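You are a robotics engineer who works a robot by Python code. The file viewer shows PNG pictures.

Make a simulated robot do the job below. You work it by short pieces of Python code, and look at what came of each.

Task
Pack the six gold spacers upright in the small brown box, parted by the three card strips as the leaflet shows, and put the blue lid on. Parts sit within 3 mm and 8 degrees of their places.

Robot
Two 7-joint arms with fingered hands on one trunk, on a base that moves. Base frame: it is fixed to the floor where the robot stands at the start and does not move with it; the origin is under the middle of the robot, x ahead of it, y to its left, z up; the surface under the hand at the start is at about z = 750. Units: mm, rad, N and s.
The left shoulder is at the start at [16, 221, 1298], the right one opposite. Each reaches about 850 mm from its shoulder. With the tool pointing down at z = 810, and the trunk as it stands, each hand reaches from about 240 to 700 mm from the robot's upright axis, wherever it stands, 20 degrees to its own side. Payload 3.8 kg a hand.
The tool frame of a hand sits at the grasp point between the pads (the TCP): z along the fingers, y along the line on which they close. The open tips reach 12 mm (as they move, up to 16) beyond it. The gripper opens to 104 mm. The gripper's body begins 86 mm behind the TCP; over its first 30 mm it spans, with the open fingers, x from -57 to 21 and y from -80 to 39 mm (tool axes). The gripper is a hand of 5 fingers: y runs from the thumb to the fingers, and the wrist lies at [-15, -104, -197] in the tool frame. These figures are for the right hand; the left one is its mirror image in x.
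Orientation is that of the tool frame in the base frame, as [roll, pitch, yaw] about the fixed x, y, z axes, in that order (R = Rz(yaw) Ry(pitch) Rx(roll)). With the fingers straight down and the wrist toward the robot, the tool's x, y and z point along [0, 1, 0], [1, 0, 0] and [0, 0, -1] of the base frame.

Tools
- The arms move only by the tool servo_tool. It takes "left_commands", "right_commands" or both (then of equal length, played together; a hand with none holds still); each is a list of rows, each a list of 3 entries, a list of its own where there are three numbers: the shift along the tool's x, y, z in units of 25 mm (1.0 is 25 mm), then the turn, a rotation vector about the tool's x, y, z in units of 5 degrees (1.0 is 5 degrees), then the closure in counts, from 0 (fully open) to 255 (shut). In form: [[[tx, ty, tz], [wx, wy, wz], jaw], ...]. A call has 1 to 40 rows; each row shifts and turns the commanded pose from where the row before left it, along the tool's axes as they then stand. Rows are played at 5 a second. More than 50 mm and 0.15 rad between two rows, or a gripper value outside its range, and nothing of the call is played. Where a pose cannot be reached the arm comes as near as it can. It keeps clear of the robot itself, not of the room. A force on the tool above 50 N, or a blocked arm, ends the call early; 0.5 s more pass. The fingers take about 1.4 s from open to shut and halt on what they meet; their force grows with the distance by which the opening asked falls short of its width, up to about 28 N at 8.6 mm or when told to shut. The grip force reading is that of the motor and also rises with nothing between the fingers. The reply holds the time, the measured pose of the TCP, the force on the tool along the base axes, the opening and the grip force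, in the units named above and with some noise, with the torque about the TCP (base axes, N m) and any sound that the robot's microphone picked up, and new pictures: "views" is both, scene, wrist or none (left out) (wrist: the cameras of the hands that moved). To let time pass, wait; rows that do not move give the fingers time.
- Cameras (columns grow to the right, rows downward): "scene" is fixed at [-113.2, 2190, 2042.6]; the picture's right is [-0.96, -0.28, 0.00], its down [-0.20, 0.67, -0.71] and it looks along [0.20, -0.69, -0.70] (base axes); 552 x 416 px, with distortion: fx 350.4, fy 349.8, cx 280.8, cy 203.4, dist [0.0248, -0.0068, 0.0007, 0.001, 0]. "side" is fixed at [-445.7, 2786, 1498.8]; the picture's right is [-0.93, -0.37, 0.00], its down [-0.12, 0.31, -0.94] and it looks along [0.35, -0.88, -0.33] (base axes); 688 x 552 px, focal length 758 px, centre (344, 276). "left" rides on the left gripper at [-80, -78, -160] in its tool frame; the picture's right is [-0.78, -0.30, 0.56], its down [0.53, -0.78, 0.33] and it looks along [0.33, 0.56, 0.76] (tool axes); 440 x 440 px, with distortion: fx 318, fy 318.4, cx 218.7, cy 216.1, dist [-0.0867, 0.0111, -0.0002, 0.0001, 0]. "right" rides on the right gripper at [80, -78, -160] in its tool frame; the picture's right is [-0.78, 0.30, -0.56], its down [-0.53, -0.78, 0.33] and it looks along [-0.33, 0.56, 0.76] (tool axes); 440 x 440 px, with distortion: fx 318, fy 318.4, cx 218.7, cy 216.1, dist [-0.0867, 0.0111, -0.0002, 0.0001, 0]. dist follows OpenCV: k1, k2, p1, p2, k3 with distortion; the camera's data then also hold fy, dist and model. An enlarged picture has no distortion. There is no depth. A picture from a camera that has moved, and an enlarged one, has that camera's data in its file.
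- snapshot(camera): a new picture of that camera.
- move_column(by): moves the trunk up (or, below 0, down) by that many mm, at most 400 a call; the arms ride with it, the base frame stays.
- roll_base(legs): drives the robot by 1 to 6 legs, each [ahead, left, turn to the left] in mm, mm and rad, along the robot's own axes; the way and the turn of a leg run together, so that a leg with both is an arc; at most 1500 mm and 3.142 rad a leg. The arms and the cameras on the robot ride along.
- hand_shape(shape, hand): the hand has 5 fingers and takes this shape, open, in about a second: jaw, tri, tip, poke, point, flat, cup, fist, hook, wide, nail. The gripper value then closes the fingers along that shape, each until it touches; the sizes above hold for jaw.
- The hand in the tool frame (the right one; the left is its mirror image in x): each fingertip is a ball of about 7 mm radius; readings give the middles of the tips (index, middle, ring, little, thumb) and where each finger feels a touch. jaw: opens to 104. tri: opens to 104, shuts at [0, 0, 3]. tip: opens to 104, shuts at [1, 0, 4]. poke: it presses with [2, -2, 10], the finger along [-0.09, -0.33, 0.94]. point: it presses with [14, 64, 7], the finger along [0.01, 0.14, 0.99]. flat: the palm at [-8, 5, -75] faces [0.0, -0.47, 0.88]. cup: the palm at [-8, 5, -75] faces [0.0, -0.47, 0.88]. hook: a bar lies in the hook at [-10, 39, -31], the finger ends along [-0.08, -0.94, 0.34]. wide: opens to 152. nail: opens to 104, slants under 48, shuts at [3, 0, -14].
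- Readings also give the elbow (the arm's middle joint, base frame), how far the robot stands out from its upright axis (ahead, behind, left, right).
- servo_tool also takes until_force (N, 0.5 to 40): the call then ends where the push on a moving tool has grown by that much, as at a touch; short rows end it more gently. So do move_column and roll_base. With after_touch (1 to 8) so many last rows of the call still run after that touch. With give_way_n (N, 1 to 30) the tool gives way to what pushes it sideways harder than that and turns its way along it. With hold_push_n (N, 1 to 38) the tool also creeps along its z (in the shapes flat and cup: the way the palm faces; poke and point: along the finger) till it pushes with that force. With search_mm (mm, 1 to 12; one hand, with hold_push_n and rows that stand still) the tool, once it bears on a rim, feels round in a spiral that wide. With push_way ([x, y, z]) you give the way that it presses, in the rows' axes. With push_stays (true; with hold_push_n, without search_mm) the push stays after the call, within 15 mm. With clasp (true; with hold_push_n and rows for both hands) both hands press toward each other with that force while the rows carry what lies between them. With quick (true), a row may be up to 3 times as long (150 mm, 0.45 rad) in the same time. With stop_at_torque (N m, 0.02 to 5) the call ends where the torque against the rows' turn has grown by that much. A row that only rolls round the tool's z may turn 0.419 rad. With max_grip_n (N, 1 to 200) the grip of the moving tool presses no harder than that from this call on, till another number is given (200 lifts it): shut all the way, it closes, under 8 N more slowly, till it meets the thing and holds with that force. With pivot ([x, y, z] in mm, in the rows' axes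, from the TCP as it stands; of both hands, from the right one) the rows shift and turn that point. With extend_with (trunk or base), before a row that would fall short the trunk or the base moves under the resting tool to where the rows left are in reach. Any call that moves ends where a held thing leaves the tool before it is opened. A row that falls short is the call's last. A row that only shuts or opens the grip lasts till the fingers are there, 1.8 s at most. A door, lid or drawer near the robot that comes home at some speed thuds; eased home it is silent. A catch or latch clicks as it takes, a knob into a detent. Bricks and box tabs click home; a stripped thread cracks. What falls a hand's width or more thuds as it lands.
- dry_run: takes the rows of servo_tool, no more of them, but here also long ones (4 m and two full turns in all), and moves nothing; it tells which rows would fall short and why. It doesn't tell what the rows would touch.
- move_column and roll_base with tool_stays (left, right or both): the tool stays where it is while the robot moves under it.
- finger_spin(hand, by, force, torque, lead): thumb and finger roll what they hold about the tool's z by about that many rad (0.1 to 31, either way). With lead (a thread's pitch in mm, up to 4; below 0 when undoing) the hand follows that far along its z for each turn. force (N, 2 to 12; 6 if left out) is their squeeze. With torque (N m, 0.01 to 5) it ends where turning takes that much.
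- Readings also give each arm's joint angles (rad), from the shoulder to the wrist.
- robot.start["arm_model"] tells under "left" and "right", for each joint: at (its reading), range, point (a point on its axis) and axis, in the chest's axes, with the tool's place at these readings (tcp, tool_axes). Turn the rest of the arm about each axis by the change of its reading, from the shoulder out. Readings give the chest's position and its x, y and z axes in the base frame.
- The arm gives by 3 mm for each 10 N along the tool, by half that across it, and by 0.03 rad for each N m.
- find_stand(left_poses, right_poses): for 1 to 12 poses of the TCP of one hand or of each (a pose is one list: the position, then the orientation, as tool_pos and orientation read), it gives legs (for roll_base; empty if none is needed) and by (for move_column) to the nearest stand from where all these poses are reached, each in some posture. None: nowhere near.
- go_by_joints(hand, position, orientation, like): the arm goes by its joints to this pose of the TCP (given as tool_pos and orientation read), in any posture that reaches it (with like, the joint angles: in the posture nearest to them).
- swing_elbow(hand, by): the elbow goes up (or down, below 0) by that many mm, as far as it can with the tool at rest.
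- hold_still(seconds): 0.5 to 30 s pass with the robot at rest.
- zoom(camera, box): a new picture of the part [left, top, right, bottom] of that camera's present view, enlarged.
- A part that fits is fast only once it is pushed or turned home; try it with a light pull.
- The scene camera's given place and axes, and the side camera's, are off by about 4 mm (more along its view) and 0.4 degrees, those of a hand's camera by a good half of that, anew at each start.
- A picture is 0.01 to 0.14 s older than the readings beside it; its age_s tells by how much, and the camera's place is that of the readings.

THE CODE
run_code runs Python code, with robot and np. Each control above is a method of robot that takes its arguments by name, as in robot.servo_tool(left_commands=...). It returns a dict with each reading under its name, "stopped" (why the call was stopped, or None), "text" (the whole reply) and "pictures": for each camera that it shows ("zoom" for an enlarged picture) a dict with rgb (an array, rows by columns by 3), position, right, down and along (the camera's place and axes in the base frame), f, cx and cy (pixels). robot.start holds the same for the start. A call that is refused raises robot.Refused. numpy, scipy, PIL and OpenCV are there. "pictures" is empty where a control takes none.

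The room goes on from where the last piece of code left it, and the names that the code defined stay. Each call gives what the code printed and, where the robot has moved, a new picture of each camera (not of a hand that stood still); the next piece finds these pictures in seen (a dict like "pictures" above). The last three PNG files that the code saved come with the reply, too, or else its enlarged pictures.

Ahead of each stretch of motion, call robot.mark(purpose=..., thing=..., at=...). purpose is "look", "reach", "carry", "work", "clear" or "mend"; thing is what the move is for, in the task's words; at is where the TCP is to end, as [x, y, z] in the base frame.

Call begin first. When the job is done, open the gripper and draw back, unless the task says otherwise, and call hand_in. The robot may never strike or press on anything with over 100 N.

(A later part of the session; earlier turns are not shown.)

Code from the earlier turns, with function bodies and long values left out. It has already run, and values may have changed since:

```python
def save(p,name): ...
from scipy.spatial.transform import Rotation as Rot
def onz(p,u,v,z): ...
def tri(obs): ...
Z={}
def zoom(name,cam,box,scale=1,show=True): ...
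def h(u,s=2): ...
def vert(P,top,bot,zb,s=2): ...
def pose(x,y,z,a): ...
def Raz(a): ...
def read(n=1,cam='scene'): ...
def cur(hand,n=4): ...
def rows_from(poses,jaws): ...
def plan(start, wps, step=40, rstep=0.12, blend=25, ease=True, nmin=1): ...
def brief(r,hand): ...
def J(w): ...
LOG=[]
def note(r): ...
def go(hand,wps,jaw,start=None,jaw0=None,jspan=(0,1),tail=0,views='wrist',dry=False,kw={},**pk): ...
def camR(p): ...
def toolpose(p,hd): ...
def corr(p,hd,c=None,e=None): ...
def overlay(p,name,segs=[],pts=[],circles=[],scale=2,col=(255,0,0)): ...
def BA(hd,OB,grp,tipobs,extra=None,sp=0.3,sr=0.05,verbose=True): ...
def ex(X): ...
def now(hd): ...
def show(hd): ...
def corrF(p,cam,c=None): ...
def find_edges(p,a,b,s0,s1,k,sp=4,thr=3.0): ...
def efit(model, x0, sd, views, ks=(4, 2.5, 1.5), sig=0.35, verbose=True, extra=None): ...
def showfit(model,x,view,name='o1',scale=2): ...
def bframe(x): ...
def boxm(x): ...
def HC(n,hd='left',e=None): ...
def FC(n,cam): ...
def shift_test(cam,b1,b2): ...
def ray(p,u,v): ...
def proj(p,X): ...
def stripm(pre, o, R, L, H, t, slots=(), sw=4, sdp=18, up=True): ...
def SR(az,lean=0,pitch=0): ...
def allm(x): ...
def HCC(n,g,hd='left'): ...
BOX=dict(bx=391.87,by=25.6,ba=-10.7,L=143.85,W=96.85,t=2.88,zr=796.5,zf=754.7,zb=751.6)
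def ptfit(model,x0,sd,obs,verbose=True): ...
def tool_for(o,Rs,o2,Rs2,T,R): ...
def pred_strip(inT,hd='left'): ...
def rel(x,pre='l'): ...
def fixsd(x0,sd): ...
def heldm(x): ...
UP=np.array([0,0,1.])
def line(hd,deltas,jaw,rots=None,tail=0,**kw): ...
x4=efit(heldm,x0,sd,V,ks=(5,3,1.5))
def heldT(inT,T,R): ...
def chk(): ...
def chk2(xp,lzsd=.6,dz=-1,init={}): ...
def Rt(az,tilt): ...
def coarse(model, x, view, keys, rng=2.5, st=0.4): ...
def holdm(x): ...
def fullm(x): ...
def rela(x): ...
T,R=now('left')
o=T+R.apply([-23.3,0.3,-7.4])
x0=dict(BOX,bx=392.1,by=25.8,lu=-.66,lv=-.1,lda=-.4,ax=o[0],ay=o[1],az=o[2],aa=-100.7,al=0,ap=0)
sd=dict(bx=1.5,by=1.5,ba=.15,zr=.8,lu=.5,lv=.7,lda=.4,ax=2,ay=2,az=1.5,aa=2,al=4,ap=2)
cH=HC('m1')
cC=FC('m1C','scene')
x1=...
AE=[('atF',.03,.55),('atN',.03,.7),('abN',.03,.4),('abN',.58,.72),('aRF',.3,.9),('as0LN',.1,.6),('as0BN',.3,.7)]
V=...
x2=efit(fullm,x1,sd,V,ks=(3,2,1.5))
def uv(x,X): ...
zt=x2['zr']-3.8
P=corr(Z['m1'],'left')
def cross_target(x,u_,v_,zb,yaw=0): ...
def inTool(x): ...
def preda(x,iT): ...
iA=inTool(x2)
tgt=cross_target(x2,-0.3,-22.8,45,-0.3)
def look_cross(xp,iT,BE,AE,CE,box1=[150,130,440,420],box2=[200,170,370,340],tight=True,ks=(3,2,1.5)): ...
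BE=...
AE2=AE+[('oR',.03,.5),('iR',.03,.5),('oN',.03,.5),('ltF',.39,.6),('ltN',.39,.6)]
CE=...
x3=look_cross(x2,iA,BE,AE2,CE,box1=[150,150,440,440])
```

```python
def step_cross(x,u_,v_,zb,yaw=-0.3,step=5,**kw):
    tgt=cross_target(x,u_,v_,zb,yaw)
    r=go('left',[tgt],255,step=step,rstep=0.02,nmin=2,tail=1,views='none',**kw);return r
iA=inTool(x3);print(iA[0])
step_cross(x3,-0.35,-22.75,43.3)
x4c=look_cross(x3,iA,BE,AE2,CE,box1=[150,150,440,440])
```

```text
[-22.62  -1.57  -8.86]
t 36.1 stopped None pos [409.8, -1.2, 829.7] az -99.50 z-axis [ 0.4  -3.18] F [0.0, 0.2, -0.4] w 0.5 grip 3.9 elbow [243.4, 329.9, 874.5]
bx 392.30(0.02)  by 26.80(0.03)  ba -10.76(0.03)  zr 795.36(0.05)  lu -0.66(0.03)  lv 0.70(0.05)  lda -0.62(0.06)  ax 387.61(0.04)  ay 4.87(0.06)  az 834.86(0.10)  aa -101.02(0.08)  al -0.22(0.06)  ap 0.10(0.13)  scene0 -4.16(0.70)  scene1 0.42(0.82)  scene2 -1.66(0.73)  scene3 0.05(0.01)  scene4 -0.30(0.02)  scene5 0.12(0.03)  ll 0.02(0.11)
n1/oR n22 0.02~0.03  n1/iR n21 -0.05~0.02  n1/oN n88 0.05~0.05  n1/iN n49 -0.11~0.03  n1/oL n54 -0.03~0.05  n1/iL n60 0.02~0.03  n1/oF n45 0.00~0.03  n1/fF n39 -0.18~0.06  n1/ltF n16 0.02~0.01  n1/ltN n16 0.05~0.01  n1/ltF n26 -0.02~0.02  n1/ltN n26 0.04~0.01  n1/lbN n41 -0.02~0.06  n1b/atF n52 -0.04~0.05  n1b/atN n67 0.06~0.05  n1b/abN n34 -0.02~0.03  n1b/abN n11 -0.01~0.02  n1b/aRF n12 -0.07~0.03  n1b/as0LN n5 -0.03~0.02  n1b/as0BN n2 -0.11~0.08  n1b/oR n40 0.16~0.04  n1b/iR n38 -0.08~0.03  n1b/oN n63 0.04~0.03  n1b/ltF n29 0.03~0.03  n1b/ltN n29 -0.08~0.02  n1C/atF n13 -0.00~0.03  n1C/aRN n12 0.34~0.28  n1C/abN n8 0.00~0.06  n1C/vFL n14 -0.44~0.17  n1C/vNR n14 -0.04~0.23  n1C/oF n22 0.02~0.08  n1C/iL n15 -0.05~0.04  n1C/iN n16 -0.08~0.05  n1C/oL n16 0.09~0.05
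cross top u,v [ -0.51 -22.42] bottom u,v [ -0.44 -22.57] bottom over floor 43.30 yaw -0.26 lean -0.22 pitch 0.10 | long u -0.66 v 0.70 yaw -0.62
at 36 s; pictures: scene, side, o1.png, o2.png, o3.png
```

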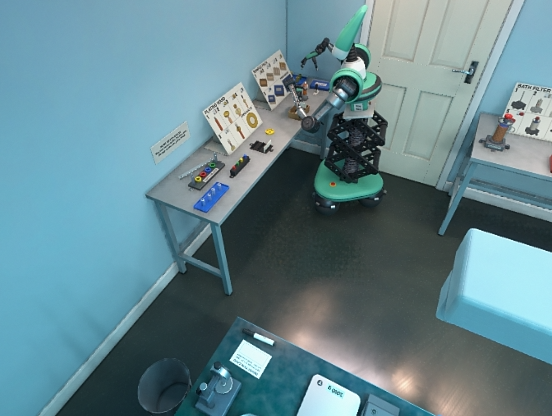

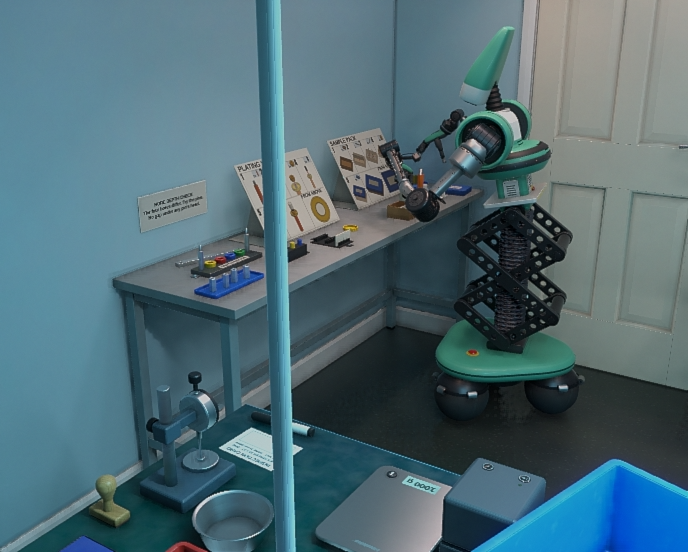

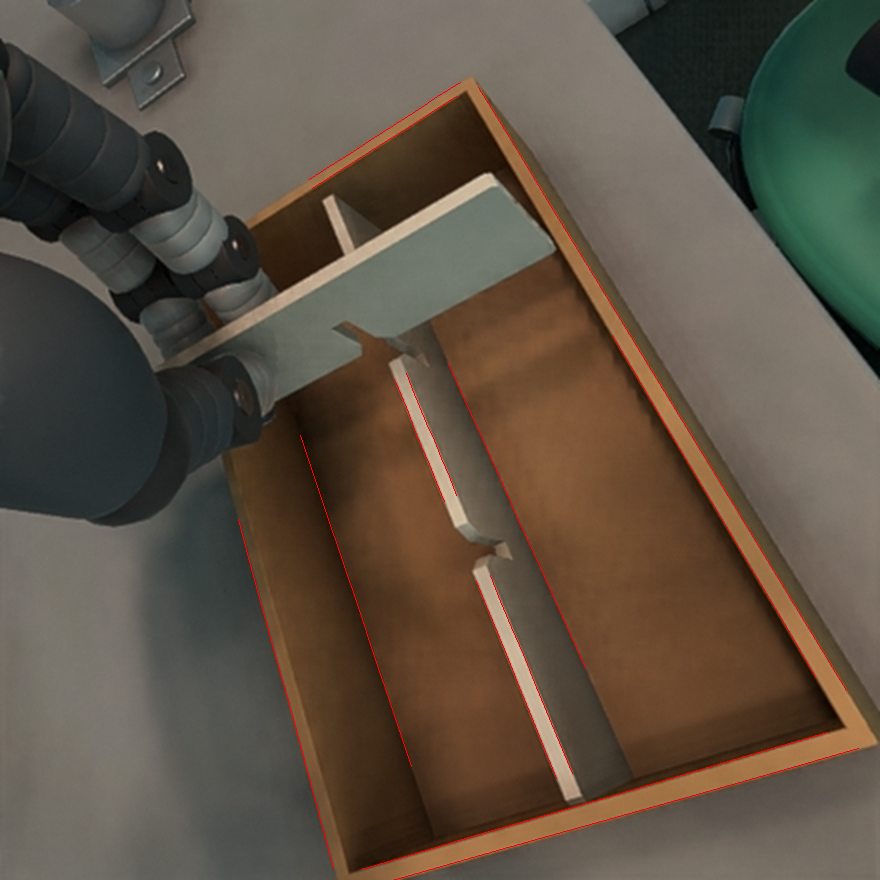

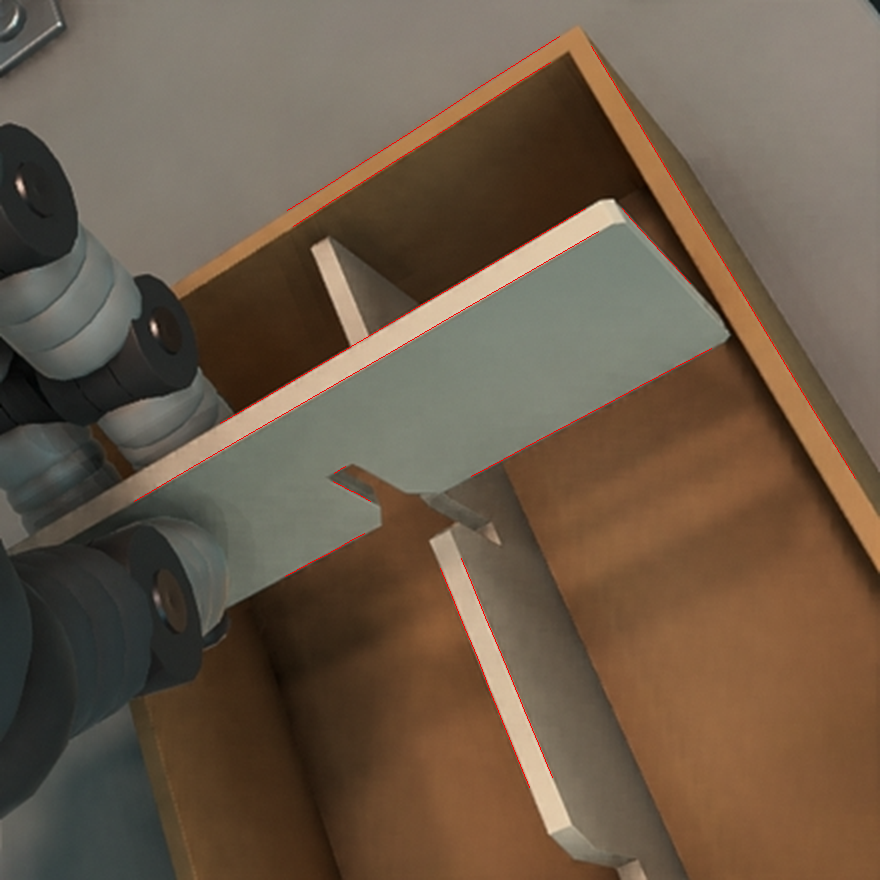

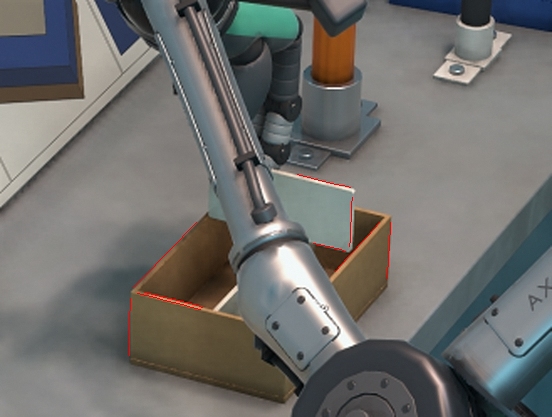

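```python
step_cross(x4c,-0.45,-22.8,22.5,step=4.5,kw=dict(until_force=2.5))
BE=[('oR',.03,.5),('iR',.03,.5),('oN',.03,.85),('iN',.5,.85),('oL',.4,.97),('iL',.4,.97),('oF',.5,.97),('fF',.4,.9),('ltF',.39,.6),('ltN',.39,.6),('ltF',.72,.97),('ltN',.72,.97),('lbN',.4,.85)]
AE2=[('atF',.03,.55),('atN',.03,.7),('abN',.1,.35),('aRF',.65,.9),('oR',.03,.5),('iR',.03,.5),('oN',.03,.5),('ltF',.39,.6),('ltN',.39,.6)]
x5c=look_cross(x4c,iA,BE,AE2,None,box1=[140,140,440,440],box2=[200,150,380,340])
```

```text
t 38.1 stopped None pos [408.7, -1.0, 807.6] az -99.50 z-axis [ 0.4  -3.18] F [0.9, 0.2, -0.2] w 2.1 grip 4.2 elbow [234.0, 330.5, 864.3]
bx 393.12(0.04)  by 26.44(0.03)  ba -10.84(0.05)  zr 796.38(0.06)  lu -1.33(0.05)  lv 0.70(0.05)  lda -0.89(0.07)  ax 385.53(0.08)  ay 3.17(0.10)  az 815.27(0.14)  aa -101.25(0.22)  al -0.22(0.17)  ap 0.43(0.34)  ll 0.71(0.25)
n1/oR n23 0.09~0.05  n1/iR n21 0.04~0.06  n1/oN n10 -0.41~0.42  n1/iN n36 0.14~0.32  n1/oL n11 0.03~0.04  n1/iL n20 0.00~0.11  n1/oF n1 -1.22~0.00  n1/fF n17 -0.00~0.25  n1/ltF n16 -0.03~0.02  n1/ltN n17 0.02~0.03  n1/ltF n28 -0.04~0.02  n1/ltN n28 -0.02~0.01  n1/lbN n36 0.96~0.05  n1b/atF n21 0.18~0.57  n1b/atN n15 -0.40~0.54  n1b/abN n1 -0.01~0.00  n1b/aRF n4 -0.38~0.47  n1b/oR n38 -0.00~0.07  n1b/iR n36 -0.19~0.10  n1b/oN n3 -0.09~0.65  n1b/ltF n28 0.07~0.02  n1b/ltN n28 -0.03~0.02
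cross top u,v [ -3.07 -24.28] bottom u,v [ -2.79 -24.43] bottom over floor 22.69 yaw -0.41 lean -0.22 pitch 0.43 | long u -1.33 v 0.70 yaw -0.89
at 38 s; pictures: scene, left, side, o1.png, o2.png
```

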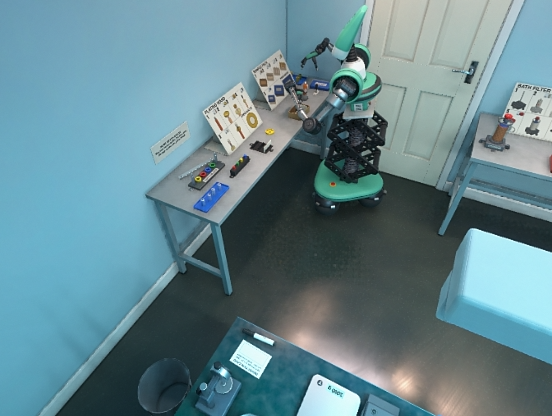

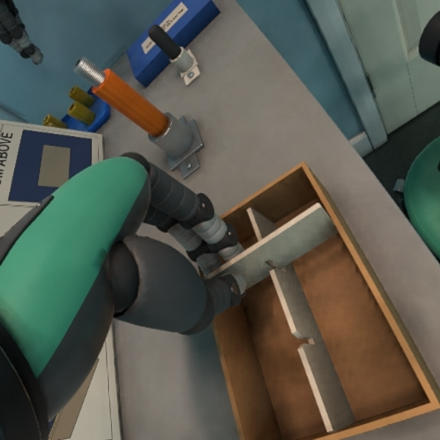

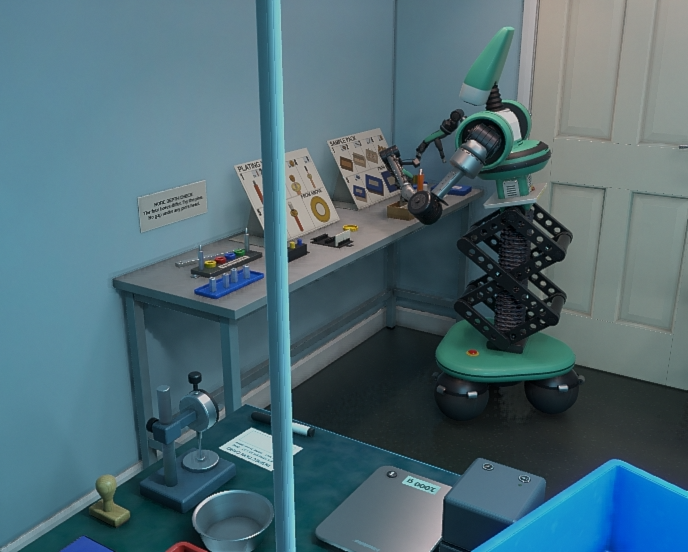

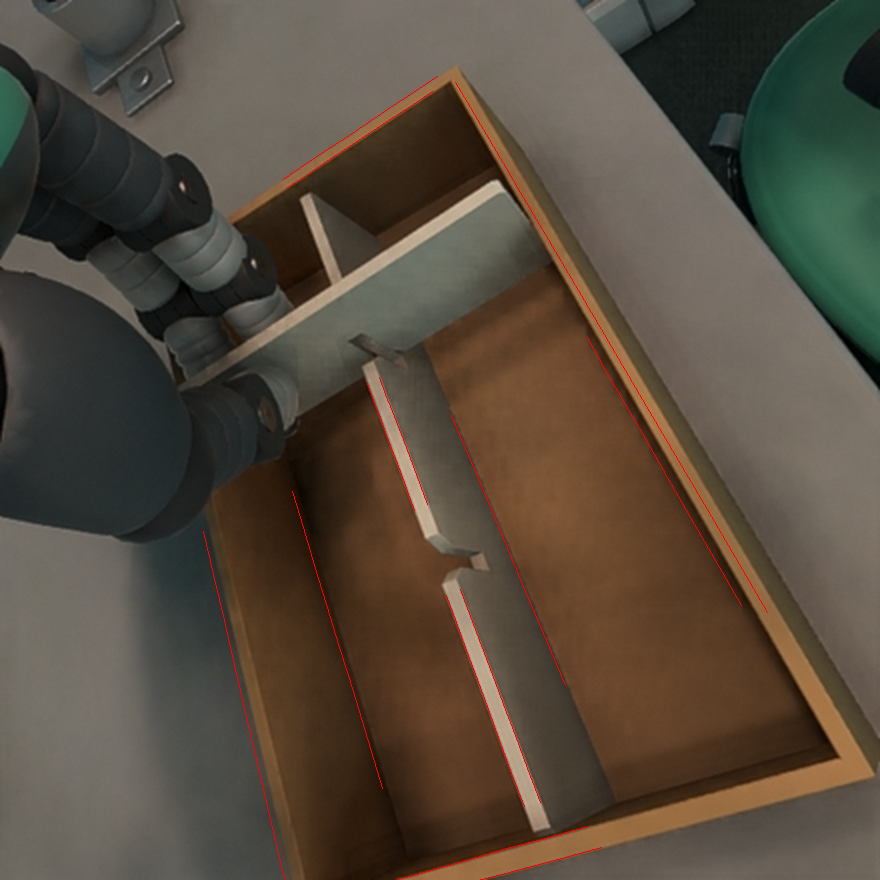

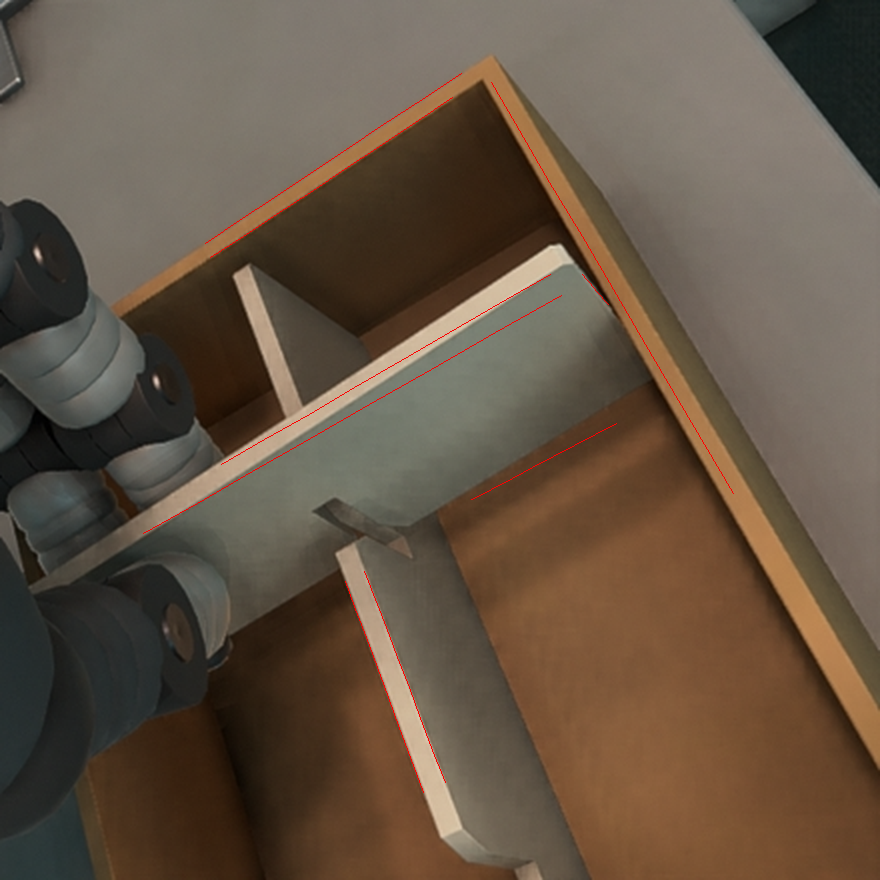

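```python
zoom('n1c','left',[225,195,345,315],2)
x0=preda(x4c,iA);x0['ll']=0
sd=dict(bx=3,by=3,ba=1.5,zr=.6,lu=1,lv=.4,lda=.6,ax=2,ay=2,az=1.5,aa=2,al=3,ap=3)
cH=HC('n1');cB=HC('n1b')
x1=ptfit(fullm,x0,sd,[(cB,'oN',0,492,55,2),(cB,'iN',0,484,80,2),(cH,'iN',1,839,757,2),(cH,'oN',1,873,775,2),(cH,'ltL',.5,541,832,2),(cB,'ltR',.5,242,268,2),
(cB,'atN',0,573,262,2),(cB,'as0BN',0,334,498,2),(cB,'as0BN',1,313,511,2)])
rela(x1)
V=[('n1',cH,BE),('n1b',cB,AE2+[('as0BN',.3,.7),('as0LN',.05,.3)]),('n1C',FC('n1C','scene'),[('atF',.03,.3),('aRN',.6,.9),('vFL',.1,.9),('vNR',.1,.9),('oF',.5,.97),('iL',.65,.95),('iN',.05,.3),('oL',.65,.95)])]
for i in range(6): sd['scene%d'%i]=[1,1,1,.02,.02,.04][i]
sd['ll']=.5
x5c=efit(fullm,x1,sd,V,ks=(4,2.5,1.5));rela(x5c);showfit(fullm,x5c,V[1],'o2');showfit(fullm,x5c,V[2],'o3',1)
print(inTool(x5c)[0],iA[0],np.degrees((iA[1].inv()*inTool(x5c)[1]).as_rotvec()))
```

```text
{'bx': 391.54, 'by': 26.56, 'ba': -11.21, 'zr': 795.86, 'lu': 0.37, 'lv': 0.64, 'lda': -0.75, 'ax': 385.26, 'ay': 2.57, 'az': 816.19, 'aa': -98.73, 'al': 1.18, 'ap': 0.97} [ 0.6  0.2 -0.3  0.5 -0.5 -0.2  0.2 -0.2  0.3  0.2 -0.1 -0.3 -0.2  0.3  0.9 -0.5 -0.7  0.3]
cross top u,v [ -1.49 -24.75] bottom u,v [ -0.88 -23.94] bottom over floor 24.14 yaw 2.48 lean 1.18 pitch 0.97 | long u 0.37 v 0.64 yaw -0.75
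bx 391.45(0.02)  by 26.76(0.02)  ba -11.12(0.03)  zr 796.53(0.05)  lu 0.31(0.03)  lv 0.64(0.40)  lda -0.62(0.06)  ax 385.30(0.07)  ay 2.12(0.11)  az 814.84(0.18)  aa -96.81(0.17)  al -0.11(0.09)  ap 2.20(0.26)  scene0 -3.83(0.71)  scene1 0.31(0.84)  scene2 -0.95(0.73)  scene3 0.06(0.02)  scene4 -0.30(0.02)  scene5 0.14(0.03)  ll 1.32(0.11)
n1/oR n23 0.07~0.03  n1/iR n22 0.06~0.03  n1/oN n77 -0.01~0.03  n1/iN n38 -0.08~0.02  n1/oL n11 -0.09~0.05  n1/iL n21 0.07~0.04  n1/oF n44 0.04~0.04  n1/fF n37 -0.20~0.09  n1/ltF n16 -0.05~0.02  n1/ltN n17 0.01~0.02  n1/ltF n28 -0.03~0.02  n1/ltN n28 0.00~0.01  n1/lbN n36 0.08~0.03  n1b/atF n47 -0.02~0.04  n1b/atN n60 0.02~0.03  n1b/abN n20 0.02~0.07  n1b/aRF n4 -0.03~0.12  n1b/oR n38 0.06~0.05  n1b/iR n36 -0.15~0.04  n1b/oN n60 0.12~0.04  n1b/ltF n28 0.04~0.02  n1b/ltN n28 -0.02~0.02  n1b/as0BN n2 0.01~0.01  n1b/as0LN n2 -0.06~0.05  n1C/atF n10 0.03~0.04  n1C/aRN n4 -0.88~0.59  n1C/vFL n14 -0.29~0.13  n1C/vNR n14 0.03~0.18  n1C/oF n18 -0.10~0.05  n1C/iL n11 -0.02~0.04  n1C/iN n9 -0.09~0.03  n1C/oL n11 0.22~0.14
cross top u,v [ -1.28 -25.36] bottom u,v [  0.18 -25.33] bottom over floor 22.14 yaw 4.31 lean -0.11 pitch 2.20 | long u 0.31 v 0.64 yaw -0.62
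[-23.25  -0.01  -8.41] [-22.62  -1.57  -8.86] [2.02 0.16 4.1 ]
at 38 s; pictures: n1c.png, o2.png, o3.png
```

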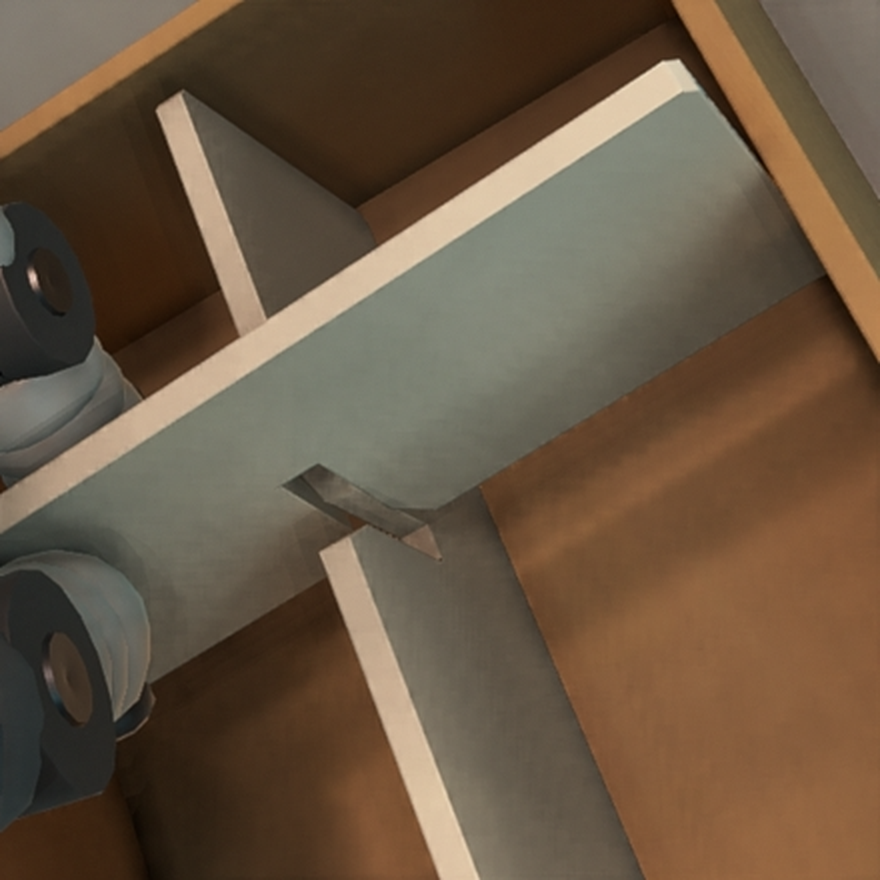

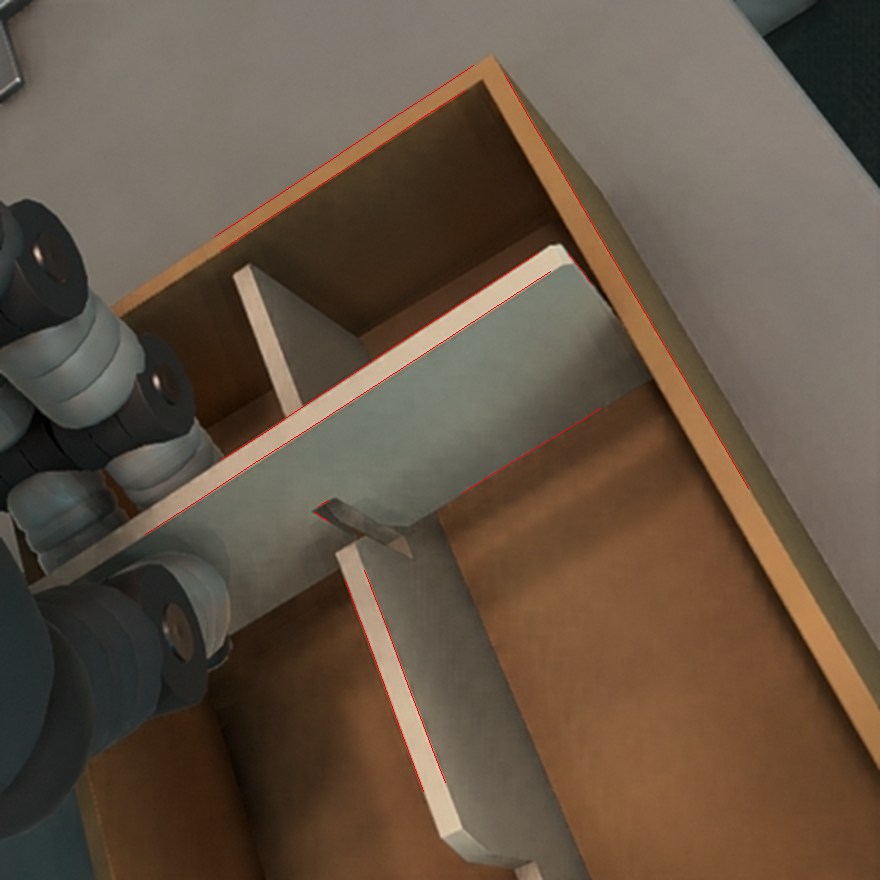

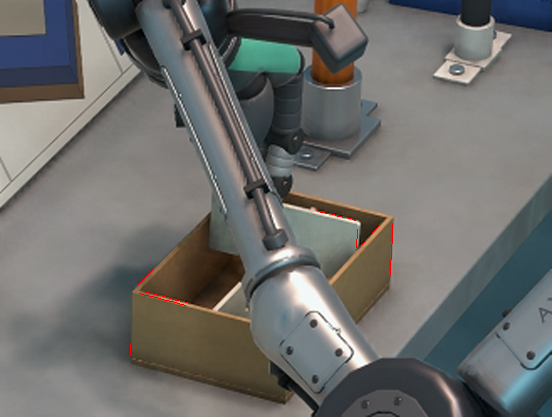

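```python
for r in LOG[-3:]: print(r['t'],r['left_fingertips'],r.get('left_touch'),r['left_gripper_width'],r['left_ft_force'],r['left_ft_torque'],r['chest position'],r['left_joint angles'])
print(LOG[-1]['text'])
zoom('n1d','left',[245,240,315,310],2)
zoom('n1e','scene',[292,98,312,118],1.5)
```

```text
35.4 [[-8.9, 5.5, 4.4], [8.4, 6.7, 4.4], [25.6, -6.0, -61.8], [35.6, -6.0, -66.6], [0.2, -8.2, 3.0]] [[-9.3, 1.7, 3.1], [8.4, 1.2, 3.5], None, None, [-0.4, -1.6, 3.0]] 0.5 [-0.1, -0.5, 0.1] [-0.03, 0.01, -0.04] [31.8, -1.1, 1093.6] [0.824, 0.447, -0.674, 1.984, 1.295, -1.574, -0.686]
36.1 [[-8.9, 5.5, 4.4], [8.4, 6.7, 4.4], [25.6, -6.0, -61.8], [35.6, -6.0, -66.6], [0.2, -8.2, 3.0]] [[-9.1, 0.4, 3.3], [8.9, 1.4, 3.3], None, None, [0.0, -2.2, 2.9]] 0.5 [0.0, 0.2, -0.4] [-0.03, 0.0, 0.04] [31.8, -1.1, 1093.6] [0.817, 0.447, -0.674, 1.981, 1.293, -1.562, -0.696]
38.1 [[-8.4, 6.7, 4.2], [8.8, 5.7, 2.8], [24.9, -6.3, -63.9], [37.4, -5.7, -68.5], [-0.1, -8.0, 1.9]] [[-7.9, 1.5, 3.0], [8.2, 0.6, 3.6], None, None, [0.2, -2.2, 2.8]] 2.1 [0.9, 0.2, -0.2] [0.01, -0.02, 0.01] [32.0, -1.1, 1092.7] [0.773, 0.443, -0.679, 1.972, 1.26, -1.539, -0.731]
t: 38.1
left_tool_pos: [408.7, -1.0, 807.6]
left_orientation: [3.088, -0.016, -0.165]
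left_ft_force: [0.9, 0.2, -0.2]
left_ft_torque: [0.01, -0.02, 0.01]
left_gripper_width: 2.1
left_grip_force: 4.2
left_shape: tri
left_fingertips: [[-8.4, 6.7, 4.2], [8.8, 5.7, 2.8], [24.9, -6.3, -63.9], [37.4, -5.7, -68.5], [-0.1, -8.0, 1.9]]
left_touch: [[-7.9, 1.5, 3.0], [8.2, 0.6, 3.6], -, -, [0.2, -2.2, 2.8]]
left_joint angles: [0.773, 0.443, -0.679, 1.972, 1.26, -1.539, -0.731]
left_elbow: [234.0, 330.5, 864.3]
right_tool_pos: [427.2, -436.3, 882.6]
right_orientation: [-3.14, 0.0, 1.57]
right_ft_force: [-0.2, 0.0, -0.2]
right_ft_torque: [0.01, 0.04, -0.03]
right_gripper_width: 103.5
right_grip_force: 0.1
right_shape: jaw
right_fingertips: [[6.0, 58.1, 3.0], [-10.5, 60.3, 4.0], [-28.6, 58.5, 0.1], [-43.1, 57.0, -19.1], [-0.6, -59.3, 1.5]]
right_joint angles: [0.063, 0.742, 0.661, 2.176, 0.949, -1.635, 0.012]
right_elbow: [64.0, -432.1, 881.2]
left joints allow a turn about the tool's z of: [2.793, -2.269]
trunk travel left (down, up): [-169.0, 288.0]
robot x, y, heading: [0.2, 0.1, 0.001]
stands out: [504.0, 330.0, 402.0, 499.0]
chest position: [32.0, -1.1, 1092.7]
chest axes: [[0.9765, 0.0, -0.2154], [0.0, 1.0, 0.0001], [0.2154, -0.0001, 0.9765]]
at 38 s; pictures: n1d.png, n1e.png
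```

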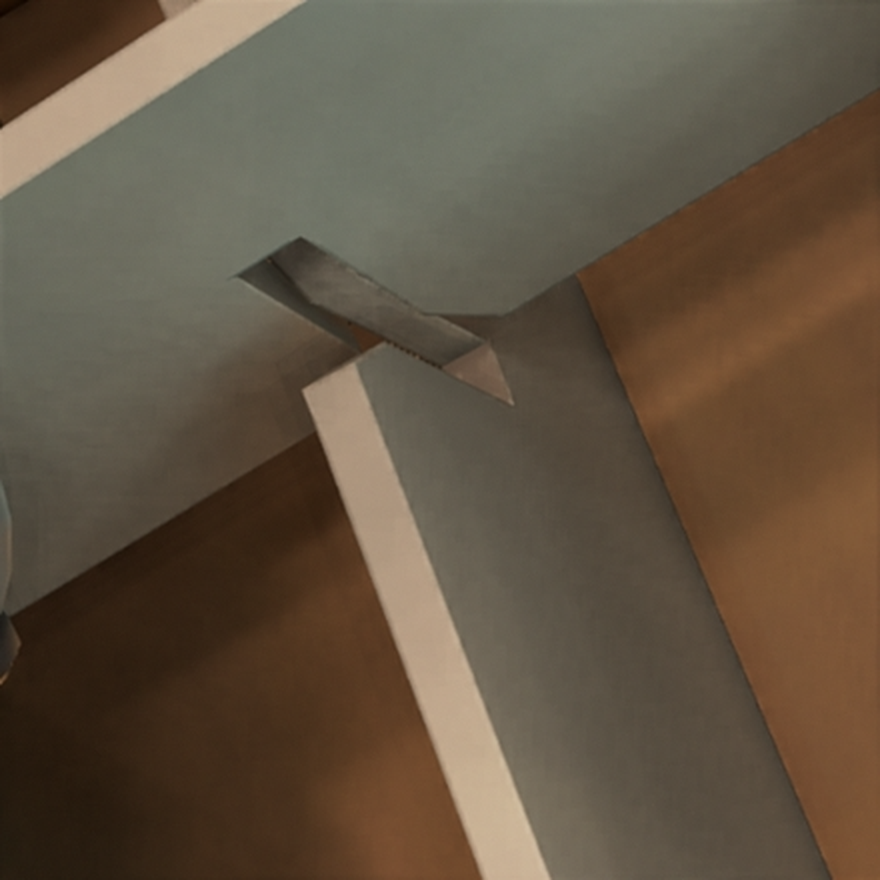

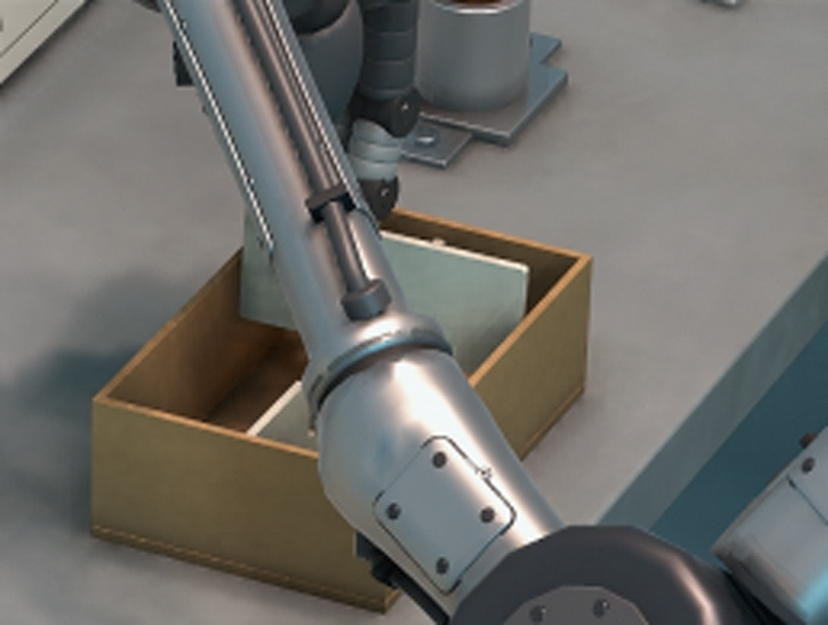

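```python
V=[('n1',cH,BE),('n1b',cB,AE2),('n1c',HC('n1c'),[('atF',.03,.6),('atN',.03,.6),('abN',.1,.38),('abN',.6,.72),('aRF',.65,.9),('as0BN',.3,.7),('as0LN',.05,.35),('as0RN',.05,.5),('ltF',.05,.2),('ltN',.05,.2),('ltF',.39,.55),('ltN',.39,.55),('lbN',.33,.55),('ltR',.3,.7),('ls0LN',.1,.4)]),
('n1e',FC('n1e','scene'),[('atF',.03,.4),('aRF',.65,.9),('aLN',.1,.9),('abN',.85,.97),('vFL',.1,.9),('vNR',.1,.9),('oF',.4,.97),('oR',.05,.6),('iL',.35,.95),('iN',.05,.5),('oL',.35,.95),('ltF',.8,.95)])]
x5d=efit(fullm,x5c,sd,V,ks=(4,2.5,1.5));rela(x5d);showfit(fullm,x5d,V[2],'o2');showfit(fullm,x5d,V[3],'o3',2)
```

```text
bx 391.43(0.02)  by 26.77(0.02)  ba -11.15(0.03)  zr 796.56(0.05)  lu 0.34(0.03)  lv 0.54(0.05)  lda -0.56(0.04)  ax 385.34(0.03)  ay 2.03(0.07)  az 814.71(0.11)  aa -96.77(0.07)  al -0.09(0.05)  ap 2.25(0.11)  scene0 -3.60(0.69)  scene1 -0.27(0.75)  scene2 -1.34(0.71)  scene3 0.06(0.01)  scene4 -0.31(0.02)  scene5 0.16(0.03)  ll 1.39(0.04)
n1/oR n23 0.10~0.03  n1/iR n22 0.09~0.04  n1/oN n77 -0.04~0.03  n1/iN n38 -0.07~0.02  n1/oL n11 -0.11~0.05  n1/iL n21 0.07~0.04  n1/oF n44 0.09~0.05  n1/fF n37 -0.16~0.10  n1/ltF n16 0.02~0.02  n1/ltN n17 0.07~0.01  n1/ltF n28 -0.05~0.02  n1/ltN n28 -0.00~0.02  n1/lbN n36 0.03~0.03  n1b/atF n47 0.02~0.04  n1b/atN n60 0.06~0.03  n1b/abN n20 0.07~0.06  n1b/aRF n4 -0.23~0.13  n1b/oR n38 0.10~0.06  n1b/iR n36 -0.11~0.06  n1b/oN n60 0.01~0.03  n1b/ltF n28 0.13~0.02  n1b/ltN n28 0.09~0.02  n1c/atF n82 -0.06~0.11  n1c/atN n83 -0.02~0.03  n1c/abN n36 -0.08~0.06  n1c/abN n13 -0.03~0.01  n1c/aRF n7 -0.20~0.19  n1c/as0BN n2 -0.08~0.01  n1c/as0LN n4 -0.20~0.01  n1c/as0RN n6 0.09~0.55  n1c/ltF n23 0.00~0.03  n1c/ltN n23 -0.06~0.02  n1c/ltF n33 0.05~0.05  n1c/ltN n33 -0.11~0.04  n1c/lbN n37 -0.01~0.04  n1c/ltR n2 -0.11~0.01  n1c/ls0LN n4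 0.13~0.04  n1e/atF n17 0.01~0.03  n1e/aRF n4 -0.07~0.13  n1e/aLN n15 0.59~0.26  n1e/abN n5 0.08~0.04  n1e/vFL n18 -0.11~0.14  n1e/vNR n17 -0.10~0.29  n1e/oF n29 -0.05~0.07  n1e/oR n27 -0.33~0.08  n1e/iL n27 -0.00~0.10  n1e/iN n21 0.14~0.08  n1e/oL n30 0.13~0.16  n1e/ltF n7 -0.07~0.02
cross top u,v [ -1.2  -25.45] bottom u,v [  0.29 -25.39] bottom over floor 21.98 yaw 4.37 lean -0.09 pitch 2.25 | long u 0.34 v 0.54 yaw -0.56
at 38 s; pictures: o2.png, o3.png
```

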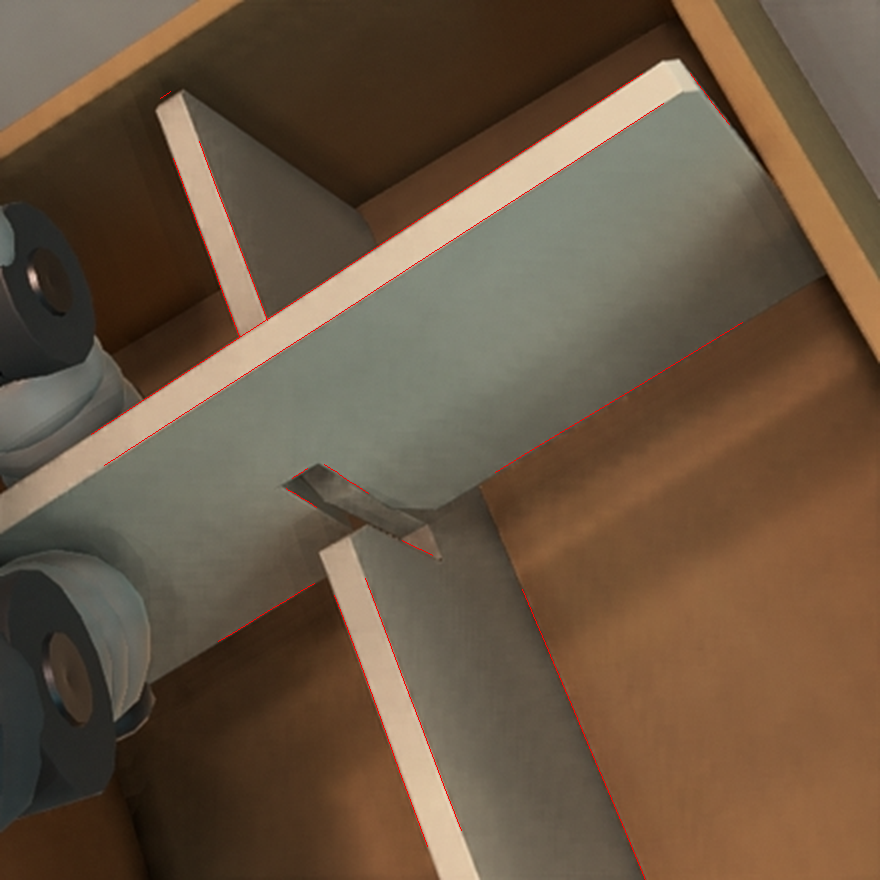

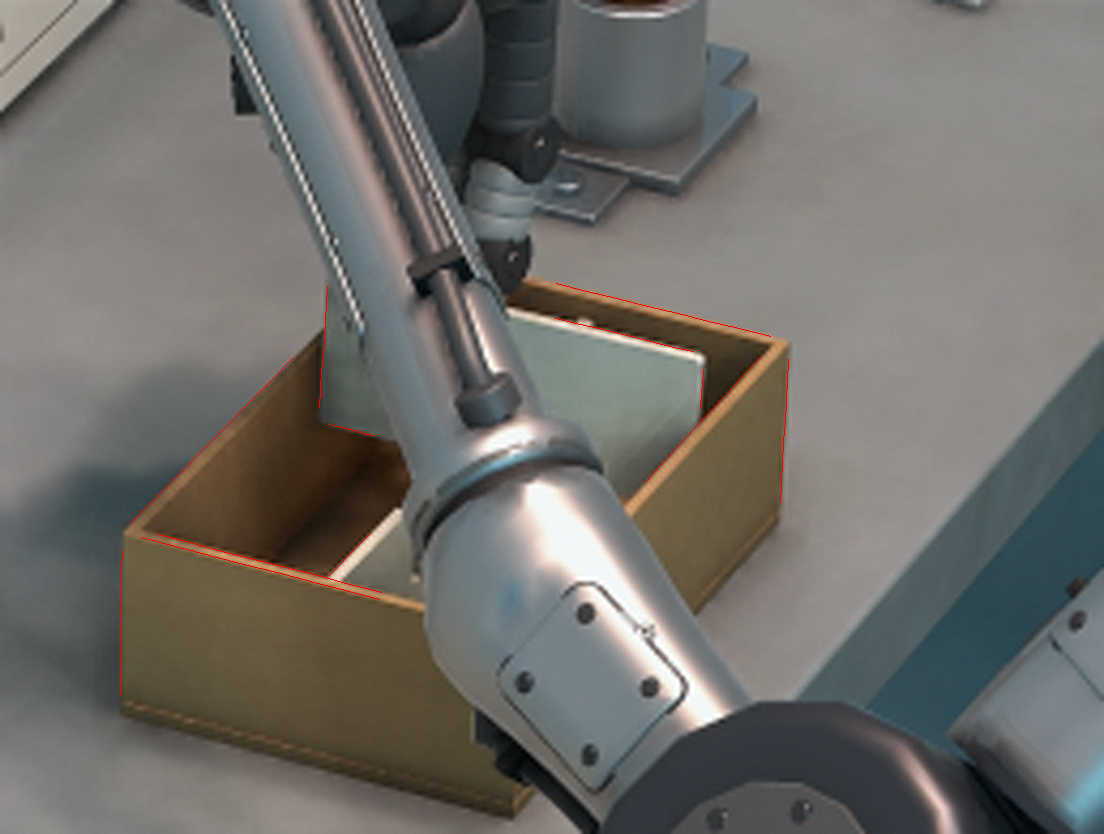

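```python
iA=inTool(x5d)
step_cross(x5d,0.4,-23.0,20.8,yaw=-0.2,step=3)
print(LOG[-1]['left_fingertips'])
AE2=[('atF',.03,.55),('atN',.03,.7),('abN',.1,.35),('aRF',.65,.9),('oR',.03,.5),('iR',.03,.5),('oN',.03,.5),('ltF',.39,.6),('ltN',.39,.6),('as0BN',.3,.7)]
def look_cross(xp,iT,BE,AE,CE,box1=[140,140,440,440],box2=[200,150,380,340],free=True,ks=(5,3,1.5),init={}):
    zoom('n1','left',box1,2,show=False);zoom('n1b','left',box2,2,show=False);zoom('n1C','scene',[290,95,314,120],show=False)
    x0=preda(xp,iT);x0.update(init)
    V=[('n1',HC('n1'),BE),('n1b',HC('n1b'),AE)]+([('n1C',FC('n1C','scene'),CE)] if CE else [])
    x0=coarse(fullm,x0,('n1',V[0][1],[e for e in BE if e[0][0] in 'oif']),[('bx','by')])
    sd=dict(bx=1,by=1,ba=.5,zr=.8,lu=.7,lv=.05,lda=.5,ll=1,ax=.3,ay=.3,az=.15,aa=.4,al=.6,ap=.4);x0.setdefault('ll',0)
    if free:
        sd.update(ax=1,ay=1,az=.5,aa=2,al=2,ap=1.5)
        x0=coarse(fullm,x0,('n1b',V[1][1],[e for e in AE if e[0][0]=='a']),[('ax','ay')],rng=1.6)
    if 'pu' in x0: sd.update(pu=.5,pv=.5,pda=2)
    if CE:
        for i in range(6): sd['scene%d'%i]=[1,1,1,.02,.02,.04][i]
    x=efit(fullm,x0,sd,V,ks=ks);rela(x);showfit(fullm,x,V[0],'o1');showfit(fullm,x,V[1],'o2')
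    if CE: showfit(fullm,x,V[2],'o3',1)
    return x
CE=[('atF',.03,.35),('aLN',.1,.8),('vFL',.1,.9),('vNR',.1,.9),('oF',.4,.97),('oR',.05,.4),('iL',.45,.95),('iN',.05,.4),('oL',.45,.95)]
x6c=look_cross(x5d,iA,BE,AE2,CE)
```

```text
t 39.8 stopped None pos [409.9, -2.7, 804.6] az -104.04 z-axis [-1.77 -2.6 ] F [0.8, -0.3, 1.0] w 1.8 grip 4.2 elbow [242.4, 321.7, 868.2]
[[-8.4, 6.7, 4.2], [8.8, 5.7, 2.8], [24.9, -6.3, -63.9], [37.4, -5.7, -68.5], [0.2, -8.4, 3.1]]
bx 392.12(0.02)  by 27.22(0.03)  ba -11.08(0.03)  zr 795.31(0.05)  lu -0.42(0.03)  lv 0.54(0.05)  lda -0.61(0.06)  ax 388.19(0.06)  ay 5.11(0.10)  az 811.46(0.17)  aa -101.87(0.13)  al -0.76(0.09)  ap 0.65(0.20)  scene0 -3.35(0.70)  scene1 -0.69(0.76)  scene2 -2.32(0.72)  scene3 0.04(0.01)  scene4 -0.31(0.02)  scene5 0.15(0.03)  ll 0.01(0.11)
n1/oR n23 0.09~0.02  n1/iR n21 0.05~0.02  n1/oN n74 0.01~0.05  n1/iN n37 -0.08~0.01  n1/oL n22 -0.07~0.05  n1/iL n28 0.10~0.04  n1/oF n45 0.13~0.07  n1/fF n34 -0.09~0.04  n1/ltF n16 -0.03~0.02  n1/ltN n16 -0.00~0.02  n1/ltF n28 -0.03~0.01  n1/ltN n28 0.02~0.01  n1/lbN n36 -0.04~0.05  n1b/atF n47 -0.01~0.04  n1b/atN n60 0.01~0.02  n1b/abN n20 -0.02~0.10  n1b/aRF n4 -0.07~0.22  n1b/oR n38 0.02~0.04  n1b/iR n36 -0.15~0.07  n1b/oN n57 0.03~0.08  n1b/ltF n27 0.06~0.02  n1b/ltN n27 -0.02~0.02  n1b/as0BN n2 -0.06~0.05  n1C/atF n14 -0.01~0.11  n1C/aLN n12 0.10~0.50  n1C/vFL n18 0.09~0.11  n1C/vNR n17 -0.07~0.25  n1C/oF n28 -0.01~0.07  n1C/oR n17 -0.21~0.07  n1C/iL n22 -0.03~0.05  n1C/iN n16 0.17~0.05  n1C/oL n25 0.02~0.08
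cross top u,v [  0.4  -22.45] bottom u,v [  0.83 -22.96] bottom over floor 19.96 yaw -0.80 lean -0.76 pitch 0.65 | long u -0.42 v 0.54 yaw -0.61
at 40 s; pictures: scene, left, side, o1.png, o2.png, o3.png
```

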